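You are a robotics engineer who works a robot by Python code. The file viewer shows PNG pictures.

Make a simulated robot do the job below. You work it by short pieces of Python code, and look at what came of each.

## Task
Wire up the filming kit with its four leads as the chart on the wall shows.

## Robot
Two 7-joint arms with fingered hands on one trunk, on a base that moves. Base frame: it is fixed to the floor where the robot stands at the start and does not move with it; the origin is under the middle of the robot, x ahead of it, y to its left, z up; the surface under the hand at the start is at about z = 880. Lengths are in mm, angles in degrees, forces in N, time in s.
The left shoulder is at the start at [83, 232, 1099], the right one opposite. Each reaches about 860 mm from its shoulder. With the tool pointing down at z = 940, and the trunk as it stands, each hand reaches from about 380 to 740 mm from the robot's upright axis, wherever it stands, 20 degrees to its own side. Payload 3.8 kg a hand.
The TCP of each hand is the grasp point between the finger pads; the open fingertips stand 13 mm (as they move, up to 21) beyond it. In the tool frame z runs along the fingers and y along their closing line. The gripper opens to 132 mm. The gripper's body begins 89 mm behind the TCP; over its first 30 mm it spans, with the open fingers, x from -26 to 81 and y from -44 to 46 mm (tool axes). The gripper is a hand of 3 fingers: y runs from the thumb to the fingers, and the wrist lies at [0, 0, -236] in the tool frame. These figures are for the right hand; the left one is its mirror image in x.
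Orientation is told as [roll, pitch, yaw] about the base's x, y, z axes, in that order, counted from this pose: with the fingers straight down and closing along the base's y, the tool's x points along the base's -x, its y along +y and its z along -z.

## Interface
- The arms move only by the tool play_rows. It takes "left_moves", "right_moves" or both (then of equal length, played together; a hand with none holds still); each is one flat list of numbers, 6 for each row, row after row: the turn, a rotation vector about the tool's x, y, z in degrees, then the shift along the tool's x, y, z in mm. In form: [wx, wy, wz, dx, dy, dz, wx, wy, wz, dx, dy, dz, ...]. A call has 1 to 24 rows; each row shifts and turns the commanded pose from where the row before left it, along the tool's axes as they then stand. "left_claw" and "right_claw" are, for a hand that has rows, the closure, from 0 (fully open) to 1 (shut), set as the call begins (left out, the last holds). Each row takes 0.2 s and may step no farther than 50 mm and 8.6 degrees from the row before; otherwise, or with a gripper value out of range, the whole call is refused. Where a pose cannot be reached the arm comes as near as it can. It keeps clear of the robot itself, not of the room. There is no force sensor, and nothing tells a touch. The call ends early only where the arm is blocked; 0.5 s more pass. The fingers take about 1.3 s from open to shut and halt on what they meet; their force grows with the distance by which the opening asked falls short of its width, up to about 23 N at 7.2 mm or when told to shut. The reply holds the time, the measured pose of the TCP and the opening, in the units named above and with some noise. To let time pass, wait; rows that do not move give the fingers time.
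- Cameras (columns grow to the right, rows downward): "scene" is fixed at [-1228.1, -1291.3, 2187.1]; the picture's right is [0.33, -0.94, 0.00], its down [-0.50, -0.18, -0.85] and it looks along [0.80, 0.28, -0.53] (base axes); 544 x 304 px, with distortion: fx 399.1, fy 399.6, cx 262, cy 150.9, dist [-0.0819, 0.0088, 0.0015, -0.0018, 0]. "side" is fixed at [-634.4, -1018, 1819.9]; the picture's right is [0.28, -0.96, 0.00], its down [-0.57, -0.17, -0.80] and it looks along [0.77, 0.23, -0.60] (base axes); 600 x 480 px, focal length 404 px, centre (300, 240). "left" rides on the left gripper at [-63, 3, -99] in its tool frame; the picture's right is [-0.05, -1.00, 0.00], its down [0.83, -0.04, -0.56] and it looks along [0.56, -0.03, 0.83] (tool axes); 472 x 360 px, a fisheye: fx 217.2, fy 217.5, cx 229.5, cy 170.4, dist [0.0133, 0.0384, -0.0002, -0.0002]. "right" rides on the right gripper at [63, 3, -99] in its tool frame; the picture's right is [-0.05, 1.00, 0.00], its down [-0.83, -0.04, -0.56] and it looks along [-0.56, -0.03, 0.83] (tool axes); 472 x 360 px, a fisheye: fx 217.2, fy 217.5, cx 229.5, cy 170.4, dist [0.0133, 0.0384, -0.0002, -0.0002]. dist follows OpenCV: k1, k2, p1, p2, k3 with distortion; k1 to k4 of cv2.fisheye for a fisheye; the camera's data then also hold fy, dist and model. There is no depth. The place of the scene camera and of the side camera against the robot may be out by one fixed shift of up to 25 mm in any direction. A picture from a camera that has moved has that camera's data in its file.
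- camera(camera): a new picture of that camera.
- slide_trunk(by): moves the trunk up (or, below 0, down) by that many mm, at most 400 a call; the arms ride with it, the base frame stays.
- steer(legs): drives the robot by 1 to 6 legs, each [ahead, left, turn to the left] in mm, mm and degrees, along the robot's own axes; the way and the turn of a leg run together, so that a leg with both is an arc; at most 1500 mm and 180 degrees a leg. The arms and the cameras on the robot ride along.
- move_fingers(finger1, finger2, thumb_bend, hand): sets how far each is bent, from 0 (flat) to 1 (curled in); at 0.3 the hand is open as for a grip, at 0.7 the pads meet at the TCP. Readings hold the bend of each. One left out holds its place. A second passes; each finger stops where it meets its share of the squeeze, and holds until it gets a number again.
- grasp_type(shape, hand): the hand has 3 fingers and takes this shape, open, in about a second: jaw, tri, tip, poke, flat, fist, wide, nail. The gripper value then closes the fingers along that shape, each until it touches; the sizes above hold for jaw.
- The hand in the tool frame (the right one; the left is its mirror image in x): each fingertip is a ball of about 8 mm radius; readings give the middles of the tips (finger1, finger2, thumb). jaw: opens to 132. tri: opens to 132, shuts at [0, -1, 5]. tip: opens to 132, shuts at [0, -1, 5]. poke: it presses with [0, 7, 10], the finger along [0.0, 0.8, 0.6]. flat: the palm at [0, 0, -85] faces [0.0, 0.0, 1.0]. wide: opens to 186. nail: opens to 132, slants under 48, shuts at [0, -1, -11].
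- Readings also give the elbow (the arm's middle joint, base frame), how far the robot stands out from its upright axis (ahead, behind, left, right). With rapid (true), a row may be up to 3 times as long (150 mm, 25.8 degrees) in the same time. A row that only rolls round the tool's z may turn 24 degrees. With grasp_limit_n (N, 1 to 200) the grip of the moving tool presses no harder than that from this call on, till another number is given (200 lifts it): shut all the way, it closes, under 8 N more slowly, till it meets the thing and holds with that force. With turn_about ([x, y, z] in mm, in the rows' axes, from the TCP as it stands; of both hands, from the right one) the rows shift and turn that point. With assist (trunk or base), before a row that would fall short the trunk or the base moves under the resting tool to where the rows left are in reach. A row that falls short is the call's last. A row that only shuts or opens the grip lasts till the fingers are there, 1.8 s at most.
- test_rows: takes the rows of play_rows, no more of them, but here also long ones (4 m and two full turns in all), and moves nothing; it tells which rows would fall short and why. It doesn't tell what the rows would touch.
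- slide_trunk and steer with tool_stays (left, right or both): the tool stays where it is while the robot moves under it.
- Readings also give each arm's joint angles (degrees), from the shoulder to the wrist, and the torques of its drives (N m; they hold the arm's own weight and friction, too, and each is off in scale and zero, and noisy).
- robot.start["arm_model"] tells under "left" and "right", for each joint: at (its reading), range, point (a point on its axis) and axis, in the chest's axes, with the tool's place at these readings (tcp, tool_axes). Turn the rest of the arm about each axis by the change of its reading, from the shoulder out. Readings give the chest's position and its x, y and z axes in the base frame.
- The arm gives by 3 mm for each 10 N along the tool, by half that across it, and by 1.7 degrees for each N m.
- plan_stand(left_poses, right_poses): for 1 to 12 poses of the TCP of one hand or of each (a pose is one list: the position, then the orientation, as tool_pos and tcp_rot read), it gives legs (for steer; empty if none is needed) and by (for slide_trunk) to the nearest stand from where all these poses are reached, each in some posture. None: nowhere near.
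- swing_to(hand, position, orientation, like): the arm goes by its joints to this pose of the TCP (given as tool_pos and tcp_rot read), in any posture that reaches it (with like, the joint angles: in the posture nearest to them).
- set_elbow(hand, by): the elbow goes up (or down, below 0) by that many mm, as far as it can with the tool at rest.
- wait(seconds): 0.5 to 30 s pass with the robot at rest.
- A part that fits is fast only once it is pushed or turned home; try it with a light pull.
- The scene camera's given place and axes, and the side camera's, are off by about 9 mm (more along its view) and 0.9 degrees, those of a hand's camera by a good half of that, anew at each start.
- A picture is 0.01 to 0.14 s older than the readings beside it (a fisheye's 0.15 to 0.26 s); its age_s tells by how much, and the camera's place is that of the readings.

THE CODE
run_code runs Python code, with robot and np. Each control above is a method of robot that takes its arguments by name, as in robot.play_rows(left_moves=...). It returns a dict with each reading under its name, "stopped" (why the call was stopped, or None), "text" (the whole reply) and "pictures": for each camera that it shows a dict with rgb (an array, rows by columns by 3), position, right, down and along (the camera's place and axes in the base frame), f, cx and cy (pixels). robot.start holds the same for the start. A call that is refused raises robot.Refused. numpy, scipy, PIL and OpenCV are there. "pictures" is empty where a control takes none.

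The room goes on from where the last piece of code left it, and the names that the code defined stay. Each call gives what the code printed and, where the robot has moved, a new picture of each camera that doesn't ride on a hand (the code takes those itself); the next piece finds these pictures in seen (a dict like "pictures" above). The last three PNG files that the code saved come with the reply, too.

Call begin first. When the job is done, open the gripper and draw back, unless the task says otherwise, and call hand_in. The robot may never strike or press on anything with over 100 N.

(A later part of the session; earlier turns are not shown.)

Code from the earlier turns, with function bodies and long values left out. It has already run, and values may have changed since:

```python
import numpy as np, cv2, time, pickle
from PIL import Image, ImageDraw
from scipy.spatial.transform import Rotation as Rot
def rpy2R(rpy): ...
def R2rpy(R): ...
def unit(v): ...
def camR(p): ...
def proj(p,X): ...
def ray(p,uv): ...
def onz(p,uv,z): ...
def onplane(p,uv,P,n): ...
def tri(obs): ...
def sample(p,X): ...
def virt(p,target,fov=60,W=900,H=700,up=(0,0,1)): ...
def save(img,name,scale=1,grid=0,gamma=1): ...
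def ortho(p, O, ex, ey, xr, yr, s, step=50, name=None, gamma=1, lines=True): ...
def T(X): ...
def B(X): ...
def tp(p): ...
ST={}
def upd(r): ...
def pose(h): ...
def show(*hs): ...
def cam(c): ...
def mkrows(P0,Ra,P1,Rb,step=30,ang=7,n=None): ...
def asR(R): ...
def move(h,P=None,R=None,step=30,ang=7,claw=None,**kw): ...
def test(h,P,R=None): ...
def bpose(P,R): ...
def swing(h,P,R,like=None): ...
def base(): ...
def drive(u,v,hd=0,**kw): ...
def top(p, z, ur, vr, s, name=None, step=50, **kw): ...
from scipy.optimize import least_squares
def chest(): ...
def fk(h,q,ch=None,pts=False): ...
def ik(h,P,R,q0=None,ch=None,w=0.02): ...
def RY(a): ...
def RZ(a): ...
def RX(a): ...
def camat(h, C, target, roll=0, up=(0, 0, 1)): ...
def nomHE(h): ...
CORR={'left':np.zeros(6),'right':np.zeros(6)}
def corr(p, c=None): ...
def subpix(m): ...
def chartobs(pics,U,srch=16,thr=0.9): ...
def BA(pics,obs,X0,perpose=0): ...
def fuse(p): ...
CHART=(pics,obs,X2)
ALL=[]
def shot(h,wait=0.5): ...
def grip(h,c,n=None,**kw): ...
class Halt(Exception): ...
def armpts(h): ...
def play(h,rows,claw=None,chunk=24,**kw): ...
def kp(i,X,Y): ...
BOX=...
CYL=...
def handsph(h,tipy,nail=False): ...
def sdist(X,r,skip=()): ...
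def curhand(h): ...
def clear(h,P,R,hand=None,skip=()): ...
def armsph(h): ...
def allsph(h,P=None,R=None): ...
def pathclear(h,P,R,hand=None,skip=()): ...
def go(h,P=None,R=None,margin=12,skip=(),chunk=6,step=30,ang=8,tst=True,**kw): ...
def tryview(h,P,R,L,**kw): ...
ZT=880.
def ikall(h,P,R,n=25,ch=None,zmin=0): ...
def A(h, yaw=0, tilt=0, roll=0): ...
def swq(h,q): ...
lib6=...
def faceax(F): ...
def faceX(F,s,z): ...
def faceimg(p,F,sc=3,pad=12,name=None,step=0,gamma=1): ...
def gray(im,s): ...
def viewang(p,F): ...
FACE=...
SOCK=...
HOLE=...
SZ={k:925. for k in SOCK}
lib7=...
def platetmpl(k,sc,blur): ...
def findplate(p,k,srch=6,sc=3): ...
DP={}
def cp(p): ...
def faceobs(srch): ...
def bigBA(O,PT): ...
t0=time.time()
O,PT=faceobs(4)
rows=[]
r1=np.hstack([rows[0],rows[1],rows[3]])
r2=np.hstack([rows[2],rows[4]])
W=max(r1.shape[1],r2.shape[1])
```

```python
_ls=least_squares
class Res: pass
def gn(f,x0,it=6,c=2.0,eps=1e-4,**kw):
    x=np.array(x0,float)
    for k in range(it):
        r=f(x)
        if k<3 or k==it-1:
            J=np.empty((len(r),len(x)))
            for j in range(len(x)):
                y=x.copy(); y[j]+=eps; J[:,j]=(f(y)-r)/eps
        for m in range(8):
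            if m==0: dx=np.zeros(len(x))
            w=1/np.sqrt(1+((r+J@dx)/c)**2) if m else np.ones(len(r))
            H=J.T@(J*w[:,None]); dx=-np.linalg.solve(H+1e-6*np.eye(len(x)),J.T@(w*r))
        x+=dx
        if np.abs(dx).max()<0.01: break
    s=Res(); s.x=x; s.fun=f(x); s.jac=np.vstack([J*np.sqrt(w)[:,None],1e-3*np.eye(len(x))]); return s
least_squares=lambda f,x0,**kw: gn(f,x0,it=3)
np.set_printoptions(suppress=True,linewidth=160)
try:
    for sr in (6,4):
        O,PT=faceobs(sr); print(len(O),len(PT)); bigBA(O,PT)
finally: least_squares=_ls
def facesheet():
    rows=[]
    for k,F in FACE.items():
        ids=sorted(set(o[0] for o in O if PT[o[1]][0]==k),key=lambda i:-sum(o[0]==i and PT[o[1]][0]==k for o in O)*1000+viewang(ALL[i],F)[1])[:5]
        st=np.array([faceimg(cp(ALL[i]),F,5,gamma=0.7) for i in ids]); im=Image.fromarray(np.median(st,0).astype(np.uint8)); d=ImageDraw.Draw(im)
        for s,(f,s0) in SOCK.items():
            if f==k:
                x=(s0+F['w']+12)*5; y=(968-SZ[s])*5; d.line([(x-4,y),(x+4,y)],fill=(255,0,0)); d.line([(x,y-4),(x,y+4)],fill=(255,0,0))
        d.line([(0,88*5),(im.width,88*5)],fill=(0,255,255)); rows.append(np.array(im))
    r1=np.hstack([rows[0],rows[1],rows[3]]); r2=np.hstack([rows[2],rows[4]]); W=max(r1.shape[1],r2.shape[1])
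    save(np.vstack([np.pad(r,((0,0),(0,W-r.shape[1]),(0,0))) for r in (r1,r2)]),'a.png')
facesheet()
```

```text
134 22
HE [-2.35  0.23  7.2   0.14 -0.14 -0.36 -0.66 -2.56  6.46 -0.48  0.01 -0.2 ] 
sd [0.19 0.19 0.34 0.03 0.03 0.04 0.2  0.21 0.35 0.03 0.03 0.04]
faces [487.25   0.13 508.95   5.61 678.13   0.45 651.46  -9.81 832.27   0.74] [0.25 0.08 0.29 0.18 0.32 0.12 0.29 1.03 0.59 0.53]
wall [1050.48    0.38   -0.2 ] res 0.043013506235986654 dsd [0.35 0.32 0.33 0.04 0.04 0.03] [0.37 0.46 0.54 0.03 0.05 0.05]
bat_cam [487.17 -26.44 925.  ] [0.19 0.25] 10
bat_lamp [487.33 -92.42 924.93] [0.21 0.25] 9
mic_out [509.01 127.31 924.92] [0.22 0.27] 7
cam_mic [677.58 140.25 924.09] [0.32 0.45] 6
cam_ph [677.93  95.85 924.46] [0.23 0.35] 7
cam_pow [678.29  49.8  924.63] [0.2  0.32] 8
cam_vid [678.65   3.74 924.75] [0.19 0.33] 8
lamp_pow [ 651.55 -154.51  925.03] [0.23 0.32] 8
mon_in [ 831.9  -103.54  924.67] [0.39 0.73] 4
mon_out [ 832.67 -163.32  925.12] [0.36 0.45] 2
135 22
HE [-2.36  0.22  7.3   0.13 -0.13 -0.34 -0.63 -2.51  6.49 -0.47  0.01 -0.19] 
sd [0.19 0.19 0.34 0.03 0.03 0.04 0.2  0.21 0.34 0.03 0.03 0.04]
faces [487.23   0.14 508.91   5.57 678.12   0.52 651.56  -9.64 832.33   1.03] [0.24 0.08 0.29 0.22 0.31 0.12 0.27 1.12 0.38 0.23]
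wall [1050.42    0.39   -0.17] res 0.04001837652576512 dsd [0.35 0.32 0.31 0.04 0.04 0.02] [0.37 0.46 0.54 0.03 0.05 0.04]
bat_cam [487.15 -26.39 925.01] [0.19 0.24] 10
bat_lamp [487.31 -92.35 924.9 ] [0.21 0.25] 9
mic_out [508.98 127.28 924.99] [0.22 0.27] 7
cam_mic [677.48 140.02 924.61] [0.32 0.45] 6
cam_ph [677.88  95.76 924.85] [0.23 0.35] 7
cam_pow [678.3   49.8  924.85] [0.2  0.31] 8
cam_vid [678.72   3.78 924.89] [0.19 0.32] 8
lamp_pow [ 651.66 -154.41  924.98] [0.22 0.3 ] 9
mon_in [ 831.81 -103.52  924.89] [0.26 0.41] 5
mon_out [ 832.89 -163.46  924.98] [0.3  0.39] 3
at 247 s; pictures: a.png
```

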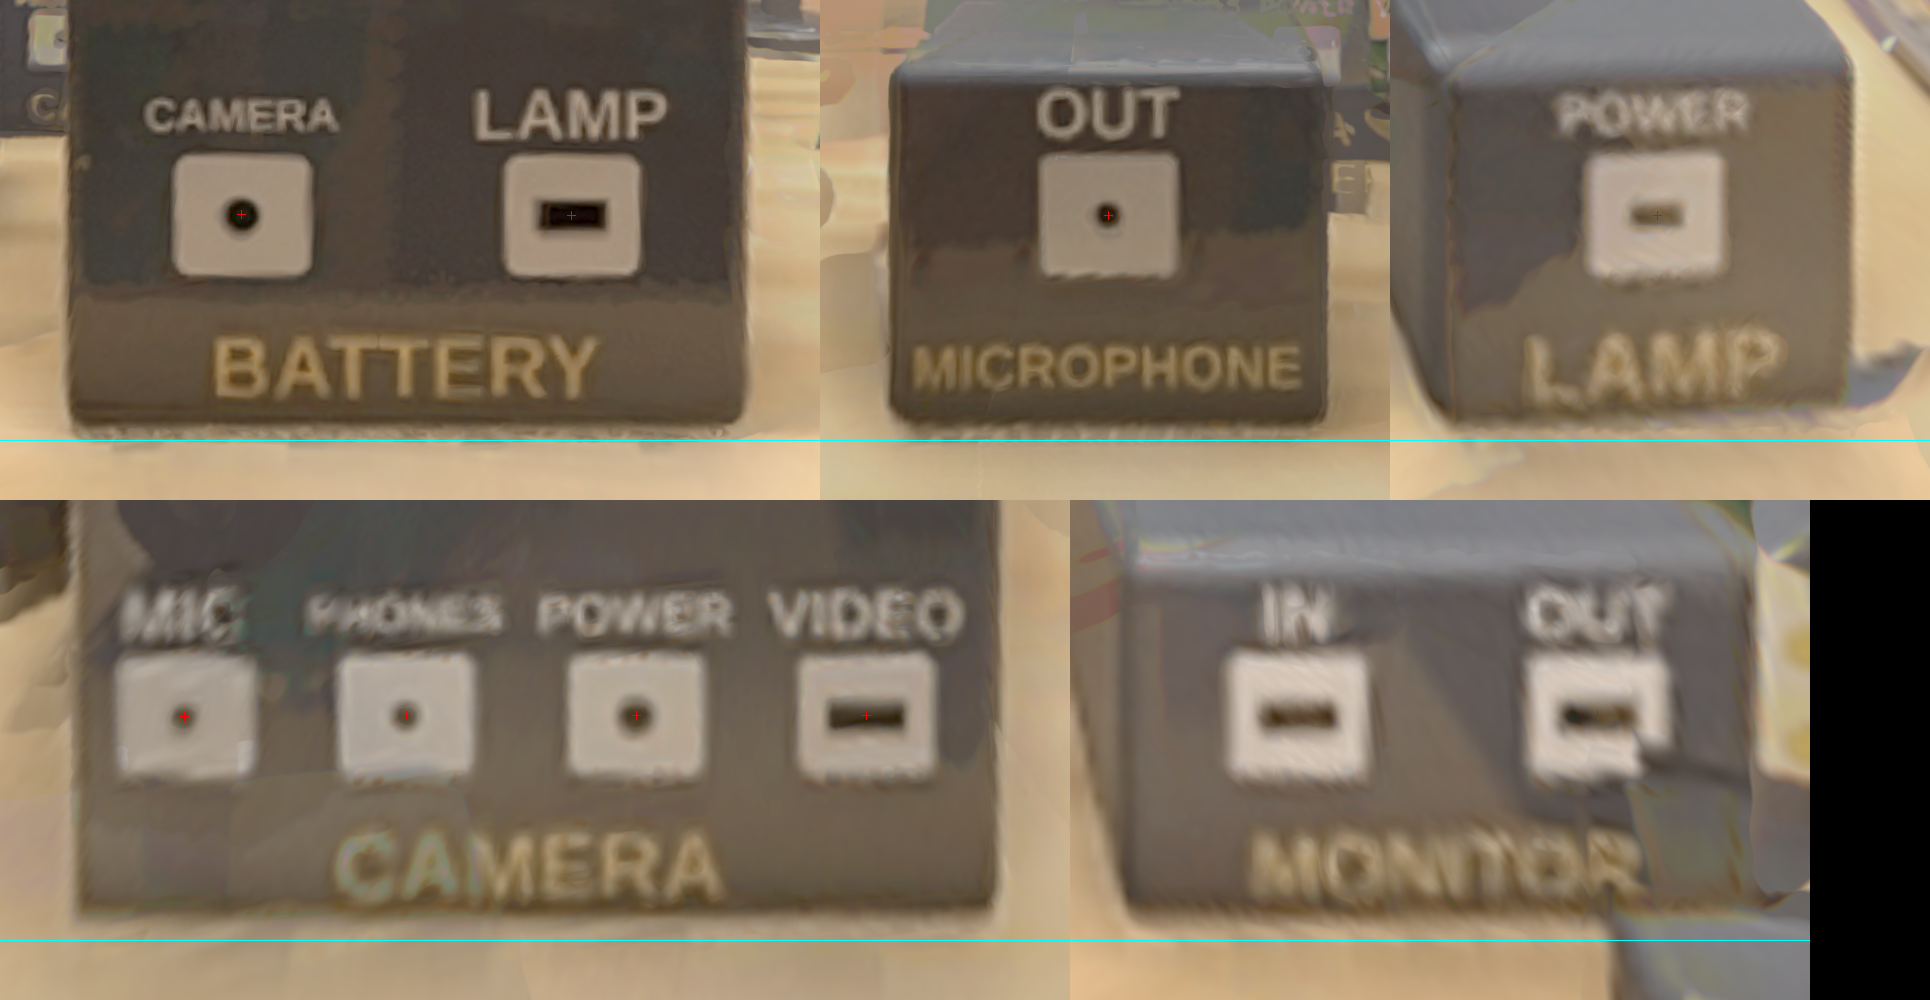

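```python
def multi(ids,z,ur,vr,s,step=10,gamma=0.7,fn=cp):
    return np.hstack([top(fn(ALL[i]),z,ur,vr,s,None,step,lines=False,gamma=gamma) for i in ids])
save(multi([25,26,21,30],953,(490,700),(60,200),3.5),'a.png')
save(multi([36,37,39,33],953,(630,920),(-230,-60),2.8),'b.png')
# side elevations through the panel's left and right edges
ims=[ortho(cp(ALL[i]),[0,v,0],[1,0,0],[0,0,1],(640,920),(940,1110),3.2,10,None,0.7,False) for i,v in[(36,-220),(37,-215),(39,-101),(40,-101)]]
save(np.vstack([np.hstack(ims[:2]),np.hstack(ims[2:])]),'c.png')
```

```text
at 247 s; pictures: a.png, b.png, c.png
```

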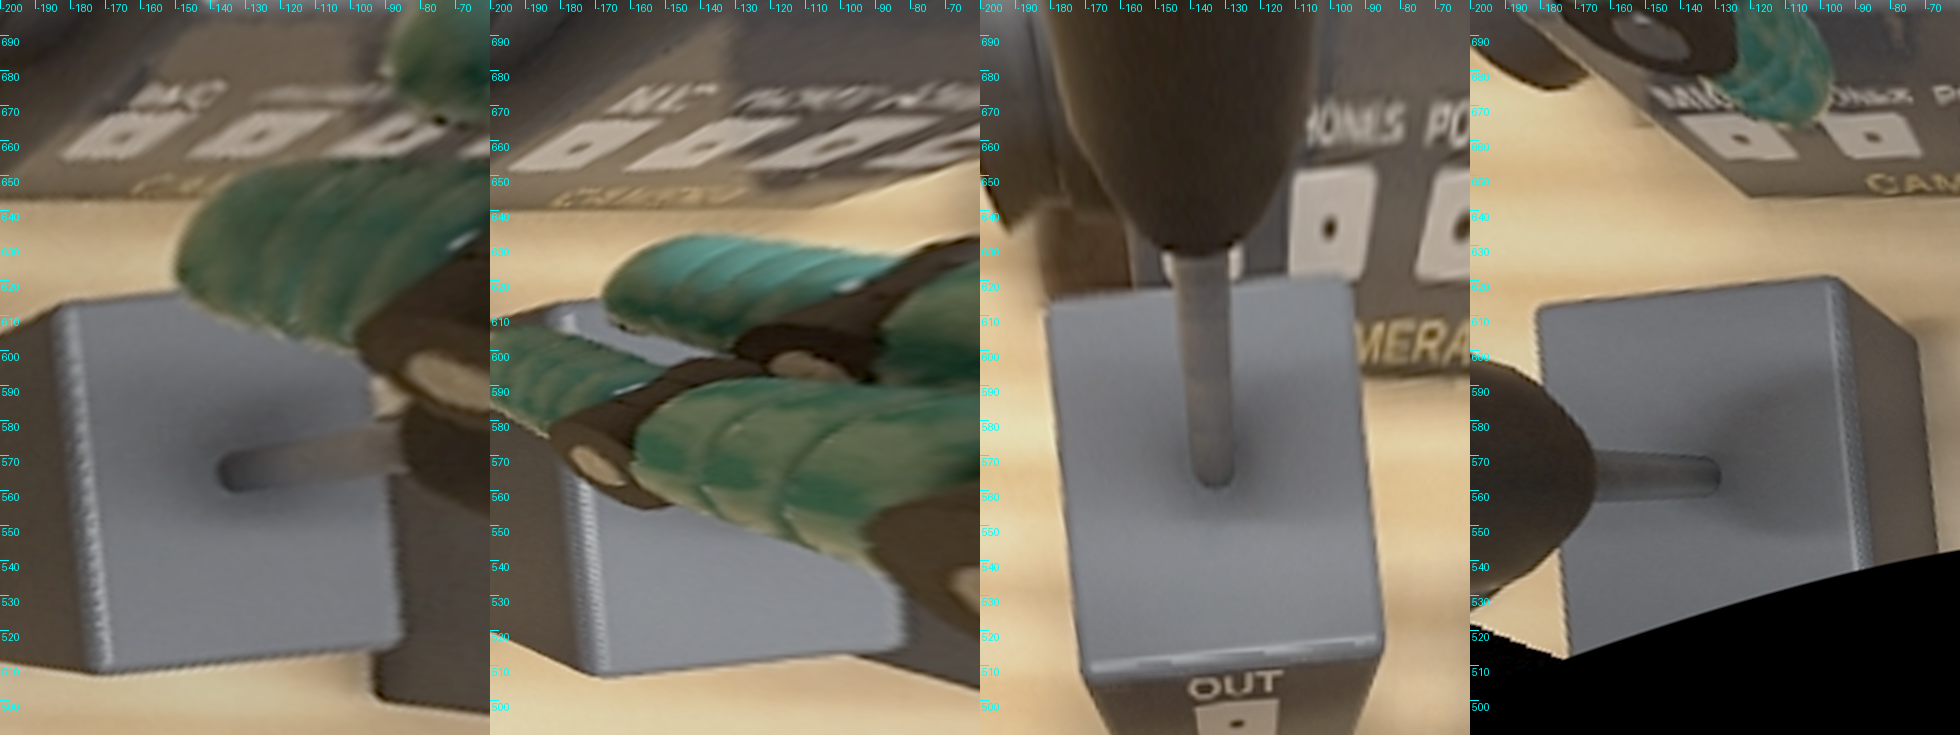

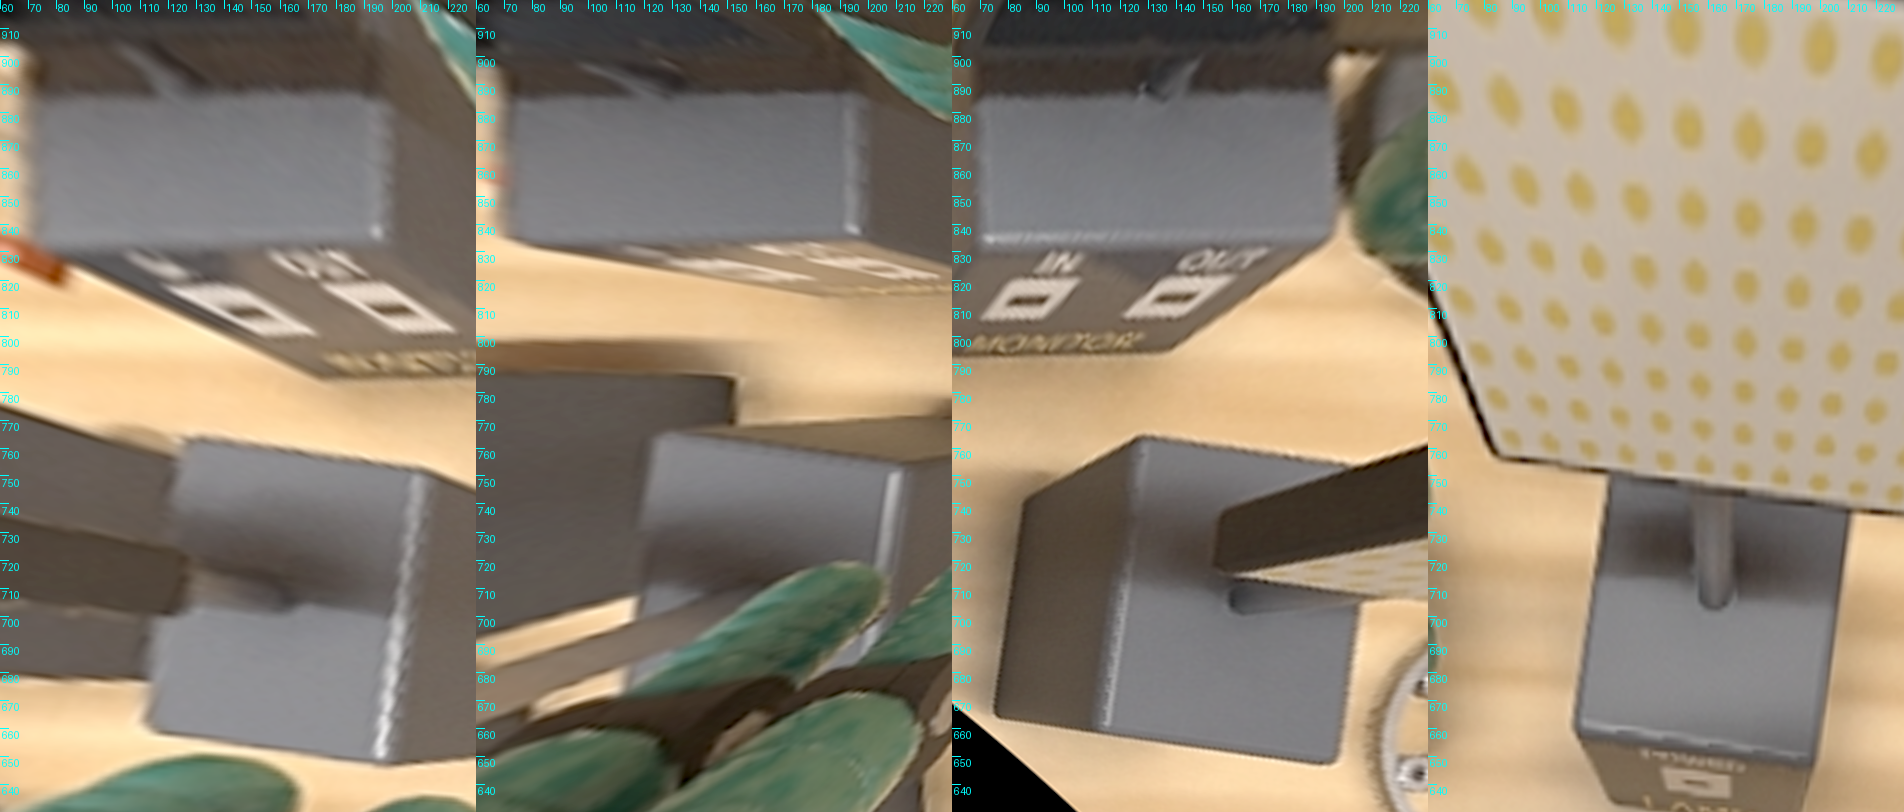

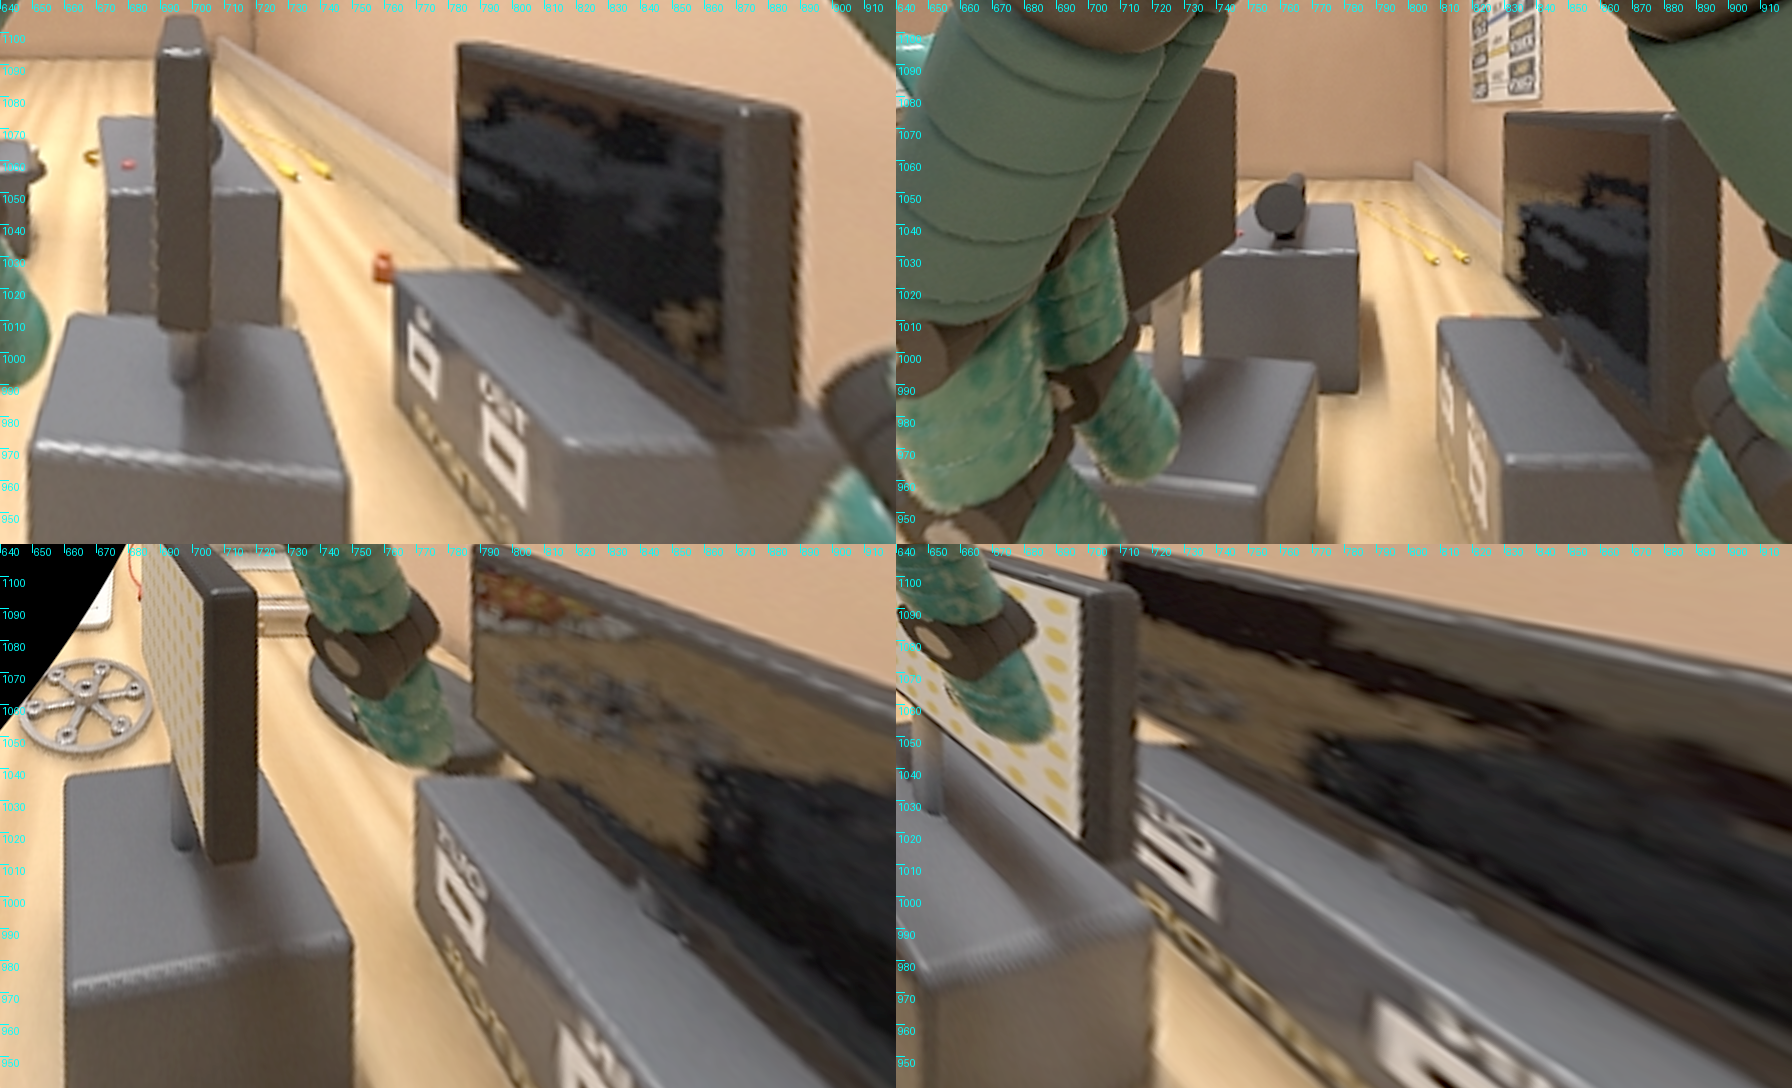

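```python
FACE['lamp']['yaw']=-7.6
BOX.update({'bat':(487,594,-128,9,ZT,989,0),'mic':(509,616,89,176,ZT,956,5.6),'micpost':(556,568,127,139,ZT,1010,0),'cam':(678,788,-23,162,ZT,983,0.5),
'lamp':(651,758,-205,-118,ZT,956,-7.6),'lpost':(699,711,-167,-155,ZT,1012,0),'panel':(696,713,-221,-101,1008,1097,-7.6),'mon':(832,940,-197,-70,ZT,958,1),'scr':(876,897,-217,-50,973,1080,1),'rail':(962,992,70,1090,ZT,936,0),'camh':(720,752,-34,125,ZT,1030,0)})
CYL['michead']=(562,133,22,1005,1112)
def sock(k): f,s=SOCK[k]; return faceX(FACE[f],s,925.),FACE[f]['yaw']
sd=tp(seen['side']); b=base(); print(b,T(ST['chest position']))
ortho(sd,[0,b[1],0],[1,0,0],[0,0,1],(-300,700),(0,1400),0.7,100,'a.png')
ims=[ortho(cp(ALL[i]),[0,v,0],[1,0,0],[0,0,1],(880,1060),(860,980),4,10,None,0.8,False) for i,v in[(39,75),(38,75)]]
save(np.hstack(ims),'b.png')
```

```text
[106.21097424  -4.78005755  -0.2       ] [ 150.18612144   -0.88821616 1078.8       ]
at 247 s; pictures: a.png, b.png
```

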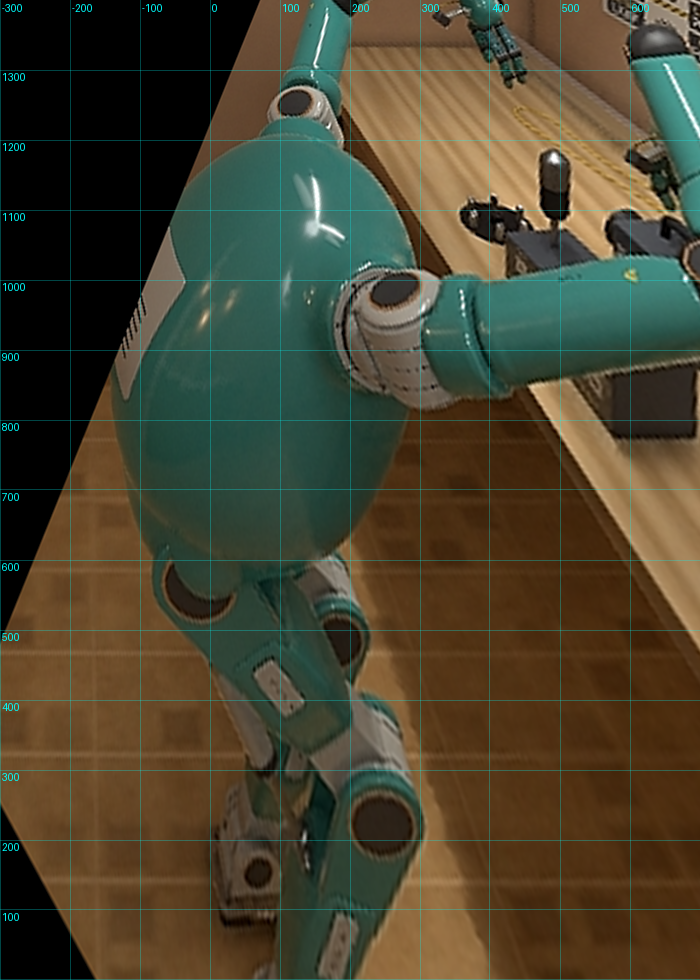

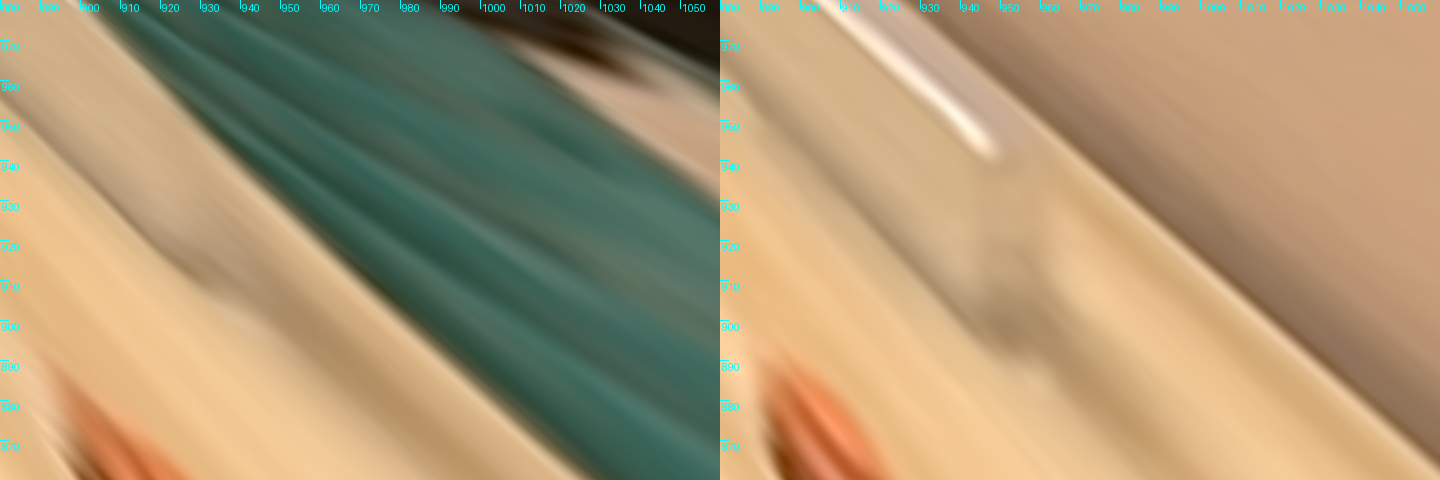

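```python
go('right',[600,-230,1200],A('right',0,20))
go('left',[500,200,1200],A('left',0,25))
drive(110,380,0); drive(140,400,28); show()
print(sdist(*armsph('left')),sdist(*armsph('right')))
```

```text
left pos [ 393.7  751.8 1201.2] rpy [  -0.1   24.9 -152.8] open 72.5 q [150, 82, -62, 116, 116, -111, -16] elb [ 146.  914. 1267.]
right pos [ 679.   416.8 1199. ] rpy [  0.2 -20.   27.1] open 89.4 q [144, 76, -66, 95, 106, -110, -35] elb [ 582.  132. 1254.]
base [141. 397.] 26.9 trunk [-378.0, 104.0] t 256.4
(np.float64(130.4317438173954), 'lwall', np.int64(7)) (np.float64(52.34684900908479), 'michead', np.int64(5))
at 256 s; pictures: scene, side
```

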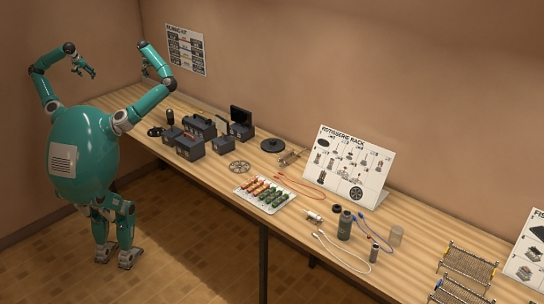

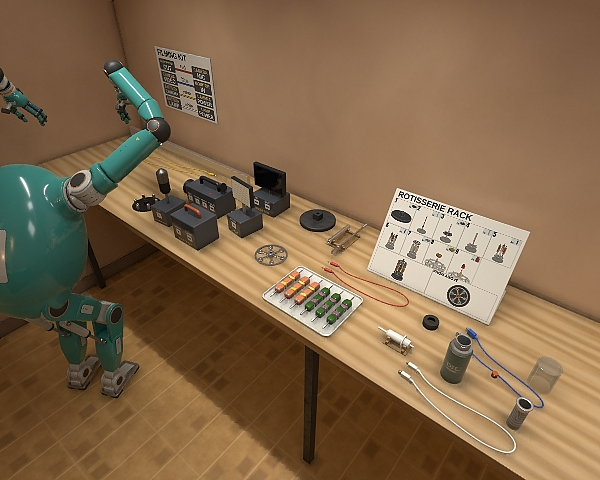

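```python
def chestat(u,v,hd,dz=0):
    c,C=chest(); b=base(); Rb=RZ(b[2]); cl=Rb.T@(c-[b[0],b[1],0]); Rn=RZ(hd)
    return np.array([u,v,dz])+Rn@cl,Rn@Rb.T@C
def ik3(h,P,R,ch=None,q3=-72,q0=None):
    R=asR(R); q0=np.array(ST[h+'_joint angles'] if q0 is None else q0,float)
    def f(q):
        X,Rq=fk(h,q,ch); return np.r_[X-P,5*Rot.from_matrix(Rq.T@R).as_rotvec(degrees=True),0.05*(q[2]-q3)]
    s=_ls(f,q0,max_nfev=80,method='lm'); return s.x,np.linalg.norm(s.fun[:6])
def armcheck(h,P,R,b=None,q3=-72,q0=None):
    ch=chestat(*b) if b is not None else None
    q,e=ik3(h,np.asarray(P,float),R,ch,q3,q0); Pp=fk(h,q,ch,True)[2]; f=np.linspace(0,1,12)[:,None]
    X=np.vstack([Pp[1]+(Pp[3]-Pp[1])*f,Pp[3]+(Pp[5]-Pp[3])*f]); d=sdist(X,np.full(len(X),50.))
    return q.round().astype(int).tolist(),round(e,1),Pp[3].round().tolist(),round(float(d[0])),d[1]
def armsph(h):
    P=armpts(h); f=np.linspace(0,1,14)[:,None]
    X=np.vstack([P[1]+(P[3]-P[1])*f,P[3]+(P[5]-P[3])*f]); return X,np.full(len(X),50.)
for b in [(141,397,27),(160,480,20),(175,500,15),(175,520,10),(175,550,12),(180,560,5)]:
    print(b,armcheck('right',[888,295,893],A('right',-80),b),armcheck('right',[888,295,893],A('right',-80),b,-100)[2:],armcheck('left',chestat(*b)[0]*[1,1,0]+RZ(b[2])@[420,120,1200],A('left',b[2],25),b)[2:])
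```

```text
(141, 397, 27) ([105, 73, -72, 58, 95, -93, 27], np.float64(0.0), [633.0, 139.0, 1113.0], -45, 'michead') ([629.0, 147.0, 1154.0], -21, 'michead') ([225.0, 872.0, 1292.0], 173, 'lwall')
(160, 480, 20) ([106, 72, -72, 59, 95, -93, 21], np.float64(0.0), [618.0, 167.0, 1113.0], -18, 'michead') ([615.0, 176.0, 1154.0], 1, 'michead') ([301.0, 941.0, 1292.0], 104, 'lwall')
(175, 500, 15) ([107, 67, -72, 58, 94, -93, 20], np.float64(0.0), [616.0, 172.0, 1111.0], -15, 'michead') ([613.0, 181.0, 1154.0], 5, 'michead') ([356.0, 947.0, 1292.0], 98, 'lwall')
(175, 520, 10) ([110, 59, -72, 49, 92, -94, 14], np.float64(0.0), [605.0, 200.0, 1108.0], 6, 'michead') ([603.0, 208.0, 1147.0], 19, 'michead') ([394.0, 950.0, 1292.0], 95, 'lwall')
(175, 550, 12) ([107, 66, -72, 52, 94, -93, 13], np.float64(0.0), [602.0, 208.0, 1110.0], 14, 'michead') ([600.0, 217.0, 1149.0], 29, 'michead') ([379.0, 987.0, 1292.0], 58, 'lwall')
(180, 560, 5) ([112, 52, -72, 38, 91, -94, 6], np.float64(0.0), [595.0, 240.0, 1106.0], 40, 'michead') ([593.0, 247.0, 1138.0], 49, 'michead') ([436.0, 969.0, 1292.0], 76, 'lwall')
at 256 s; pictures: none, as the robot has not moved
```

```python
print(armcheck('left',[888,295,893],A('left',-80),(160,130,-18)),armcheck('left',[872,300,893],A('left',-80),(160,130,-18)))
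drive(110,380,0); drive(110,130,0); drive(160,130,-18); show()
print(sdist(*armsph('left')),sdist(*armsph('right')))
grip('left',0.0)
go('left',[760,400,1120],A('left',-50,10)); go('left',[860,330,1020],A('left',-80,0)); show('left')
a=shot('left'); save(a['rgb'][::-1,::-1],'a.png',2)
top(a,886,(860,980),(240,380),7,'b.png',10,lines=False)
```

```text
([108, 66, -72, 55, 94, -93, -138], np.float64(0.0), [621.0, 429.0, 1110.0], 110, 'wall') ([107, 70, -72, 63, 95, -93, -134], np.float64(0.0), [614.0, 449.0, 1113.0], 126, 'wall')
left pos [ 593.4  202.3 1201.5] rpy [ -0.1  24.9 162.3] open 72.5 q [150, 82, -62, 116, 116, -111, -16] elb [ 534.  488. 1266.]
right pos [ 558.5 -238.1 1199.4] rpy [  0.3 -20.  -17.7] open 89.4 q [144, 76, -66, 95, 106, -110, -35] elb [ 297. -372. 1255.]
base [162. 127.] -17.7 trunk [-378.0, 104.0] t 263.0
(np.float64(192.71523589006097), 'table', np.int64(0)) (np.float64(276.14282257590264), 'bat', np.int64(3))
left pos [ 859.8  329.9 1019.5] rpy [ -0.1   0.  100.2] open 131.7 q [120, 74, -73, 59, 97, -106, -138] elb [ 603.  451. 1174.]
base [162. 127.] -17.7 trunk [-378.0, 104.0] t 268.9
at 269 s; pictures: scene, side, a.png, b.png
```

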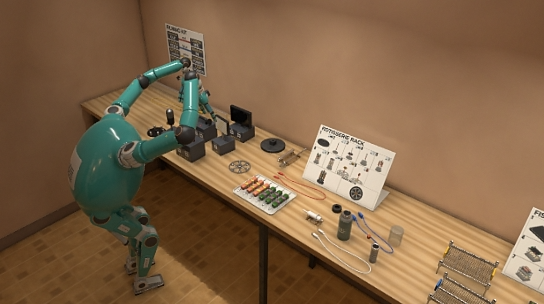

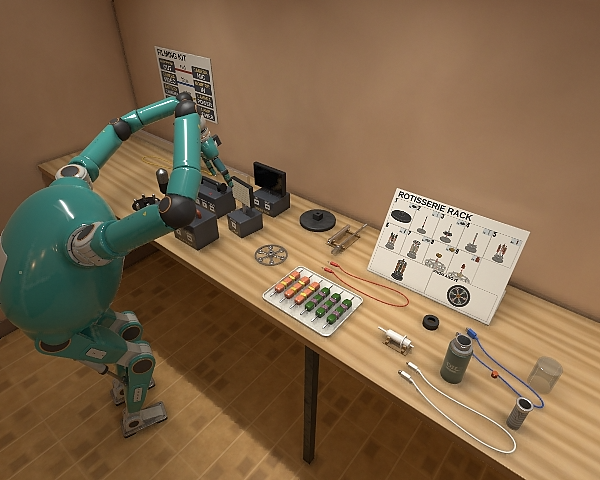

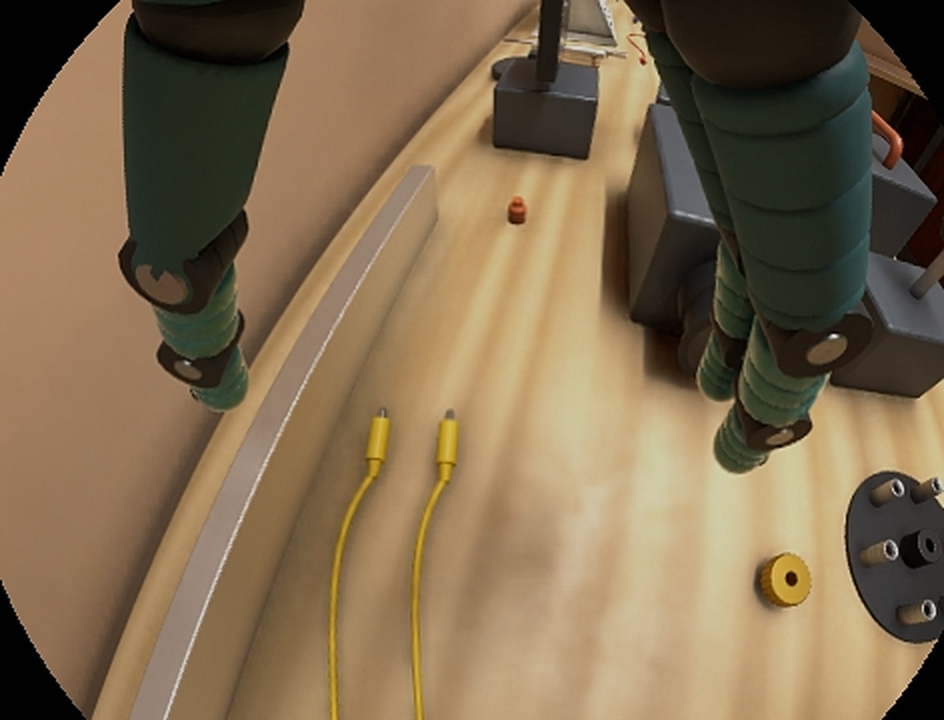

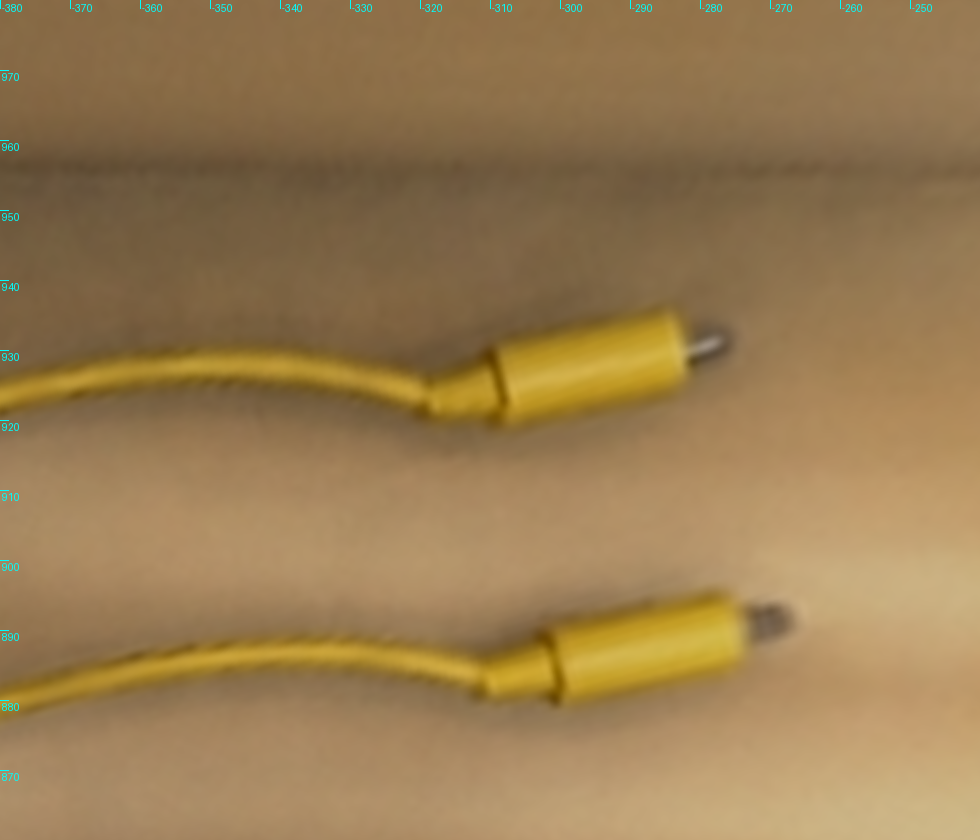

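```python
lib8 = r'''
def fine(h,P,R,n=2,tol=0.35,step=10,**kw):
    R=asR(R); P=np.asarray(P,float)
    for i in range(n+1):
        p=shot(h); P0,Ra=p['toolf']; e=P-P0; ea=np.degrees(Rot.from_matrix(Ra.T@R).magnitude())
        if i==n or (np.linalg.norm(e)<tol and ea<0.25): break
        play(h,mkrows(P0,Ra,P,R,step,4),**kw)
    return p
def rel(h,d=(0,0,0),rot=None,about=None,step=10,n=None,**kw):
    # shift by d (table frame), turn by rot (table-frame matrix) about a point
    P0,Ra=pose(h); Rb=Ra if rot is None else rot@Ra
    P=P0+np.asarray(d,float)
    if rot is not None and about is not None: P=P+(rot@(P0-about)+about-P0)
    return play(h,mkrows(P0,Ra,P,Rb,step,4,n),**kw)
def zoom(p,X,half=30,W=600,up=(0,0,1)):
    d=np.linalg.norm(np.asarray(X)-p['position']); return virt(p,X,2*np.degrees(np.arctan(half/d)),W,W,up)
def dirv(yaw): return RZ(yaw)@[1,0,0]
'''
open('lib8.py','w').write(lib8); exec(lib8)
BOX['rail']=(957,975,70,1090,ZT,938,0)
front=np.array([890.6,275.5,885.5]); yw=-77.4
G=front-dirv(yw)*20.8; R=A('left',yw,4)
grip('left',0.83); print(ST['left_opening'],ST['left_fingertips'])
print(clear('left',[G[0],G[1],894],R,skip=('table',)))
go('left',[G[0],G[1],925],R,margin=0)
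a=fine('left',[G[0],G[1],915],R); print(a['toolf'][0].round(2))
save(a['rgb'][::-1,::-1],'a.png',2)
top(a,885.5,(850,950),(240,350),8,'b.png',10,lines=False,gamma=0.8)
```

```text
21.0 [[-13.2, 18.7, 5.1], [12.7, 19.1, 5.0], [0.0, -20.9, 3.5]]
(13.3, 'rail', [0, -49, -41])
move off by [ 2.7  3.4 -0.2] 0.3
[885.94 295.41 915.07]
at 276 s; pictures: scene, side, a.png, b.png
```

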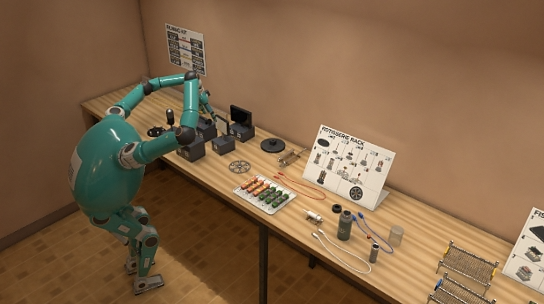

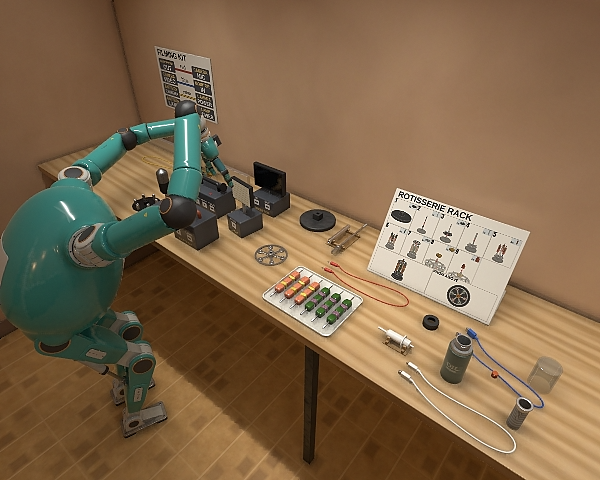

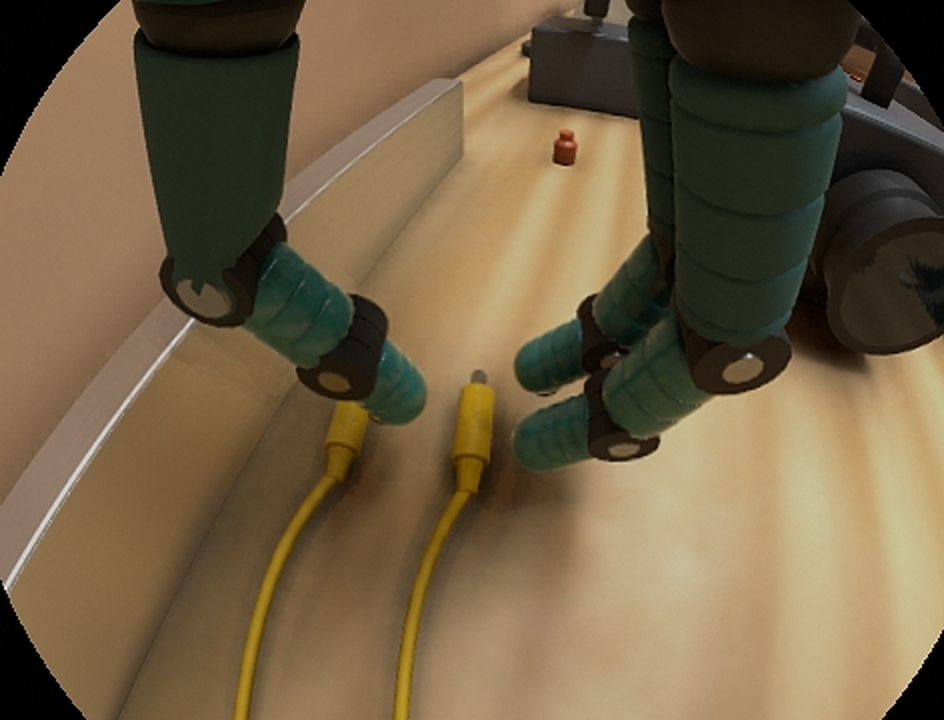

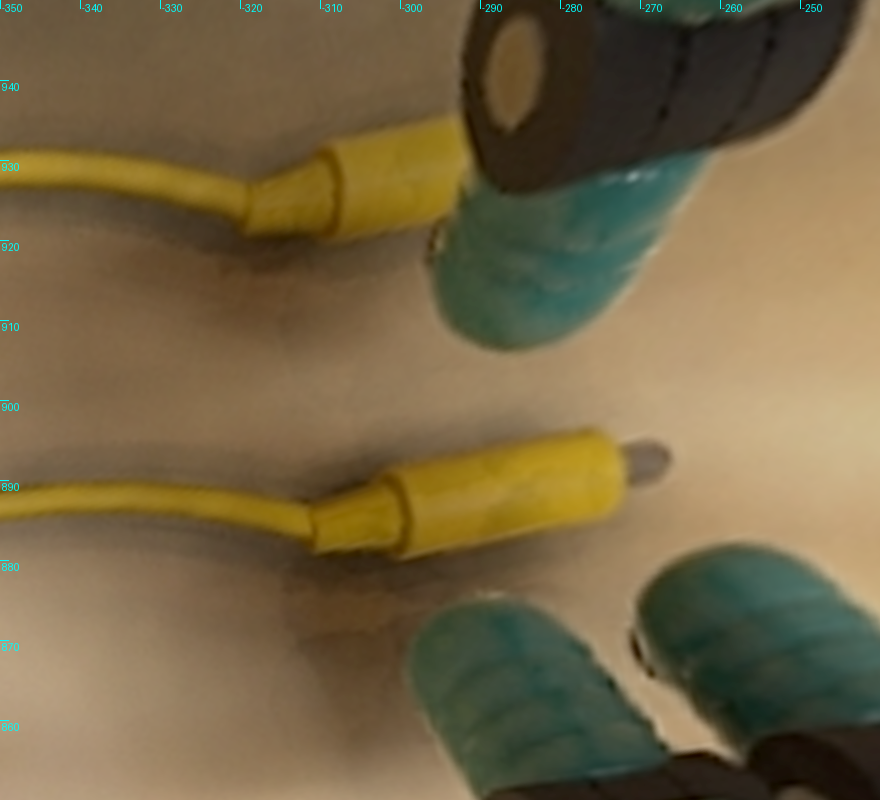

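```python
front=np.array([891.1,275.5,885.5]); yw=-78
G=front-dirv(yw)*20.8; R=A('left',yw,4)
a=fine('left',[G[0],G[1],897],R,n=1); a=fine('left',[G[0],G[1],893.7],R,n=1); print(a['toolf'][0].round(2),ST['left_fingertips'])
grip('left',1.0,grasp_limit_n=7); b=shot('left',1.0); print(b['toolf'][0].round(2),ST['left_opening'],ST['left_fingertips'])
grip('left',1.0,grasp_limit_n=200); c=shot('left',1.0); print(c['toolf'][0].round(2),ST['left_opening'],ST['left_fingertips'])
save(np.hstack([zoom(p,[G[0],G[1],886],40)['rgb'] for p in (a,b,c)]),'a.png',gamma=0.7)
```

```text
[886.35 296.35 895.32] [[-12.1, 17.7, 5.2], [12.7, 19.1, 5.0], [0.1, -19.8, 4.4]]
[885.64 295.62 894.99] 3.1 [[-12.0, 10.6, 4.7], [12.0, 10.7, 6.0], [0.2, -11.1, 3.7]]
[885.64 295.63 895.04] 3.1 [[-12.0, 10.6, 4.7], [12.0, 10.7, 6.0], [0.2, -11.1, 3.7]]
at 282 s; pictures: scene, side, a.png
```

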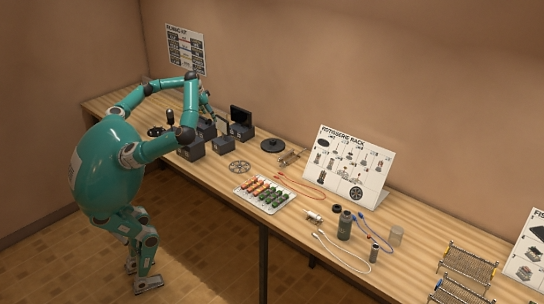

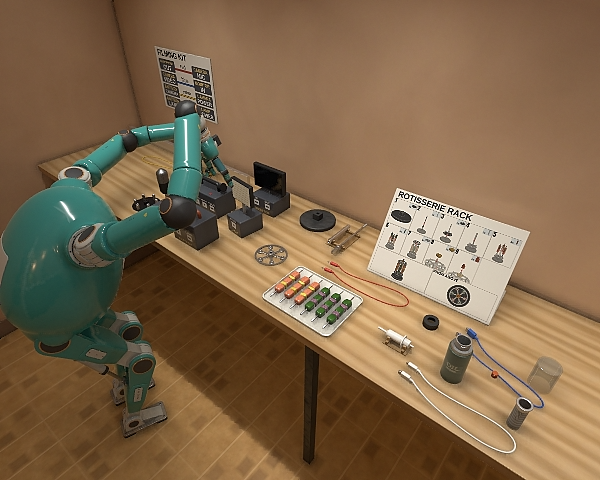

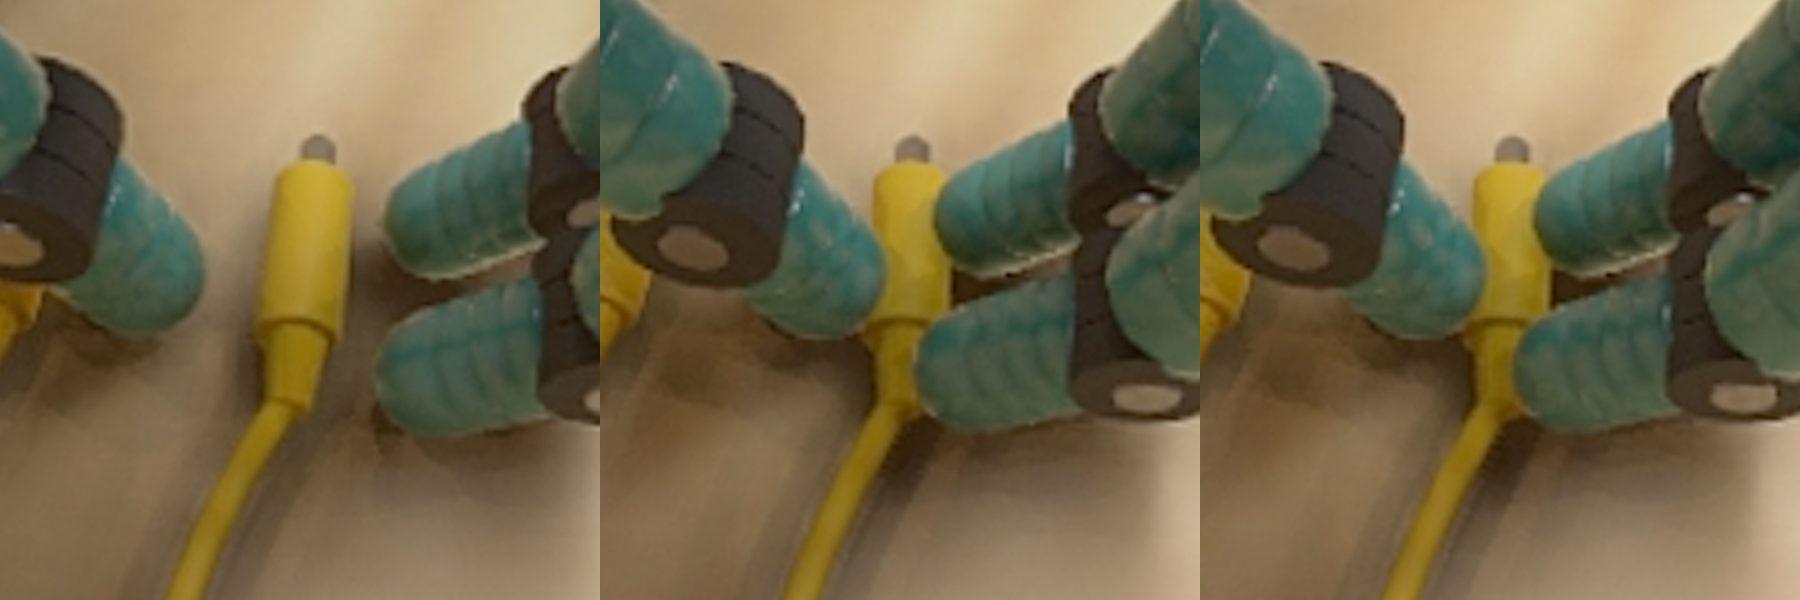

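```python
rel('left',[0,0,15],step=5); a=shot('left'); print(a['toolf'][0].round(2),ST['left_opening'],ST['left_fingertips'])
rel('left',[-10,0,50],step=10); b=shot('left',1); print(b['toolf'][0].round(2),ST['left_opening'],ST['left_fingertips'])
def handzoom(p,half=40,W=600):
    P,R=p['toolf']; s=1 if p['hand']=='right' else -1
    return zoom(p,P+R@[0,0,8],half,W,up=-R[:,2])
save(np.hstack([handzoom(p)['rgb'] for p in (c,a,b)]),'a.png',gamma=0.7)
```

```text
[886.17 296.71 907.75] 2.5 [[-12.0, 10.6, 4.7], [12.3, 9.8, 5.8], [0.2, -11.1, 3.7]]
[876.92 296.43 957.67] 2.5 [[-12.0, 10.6, 4.7], [12.3, 9.8, 5.8], [0.2, -11.1, 3.7]]
at 286 s; pictures: scene, side, a.png
```

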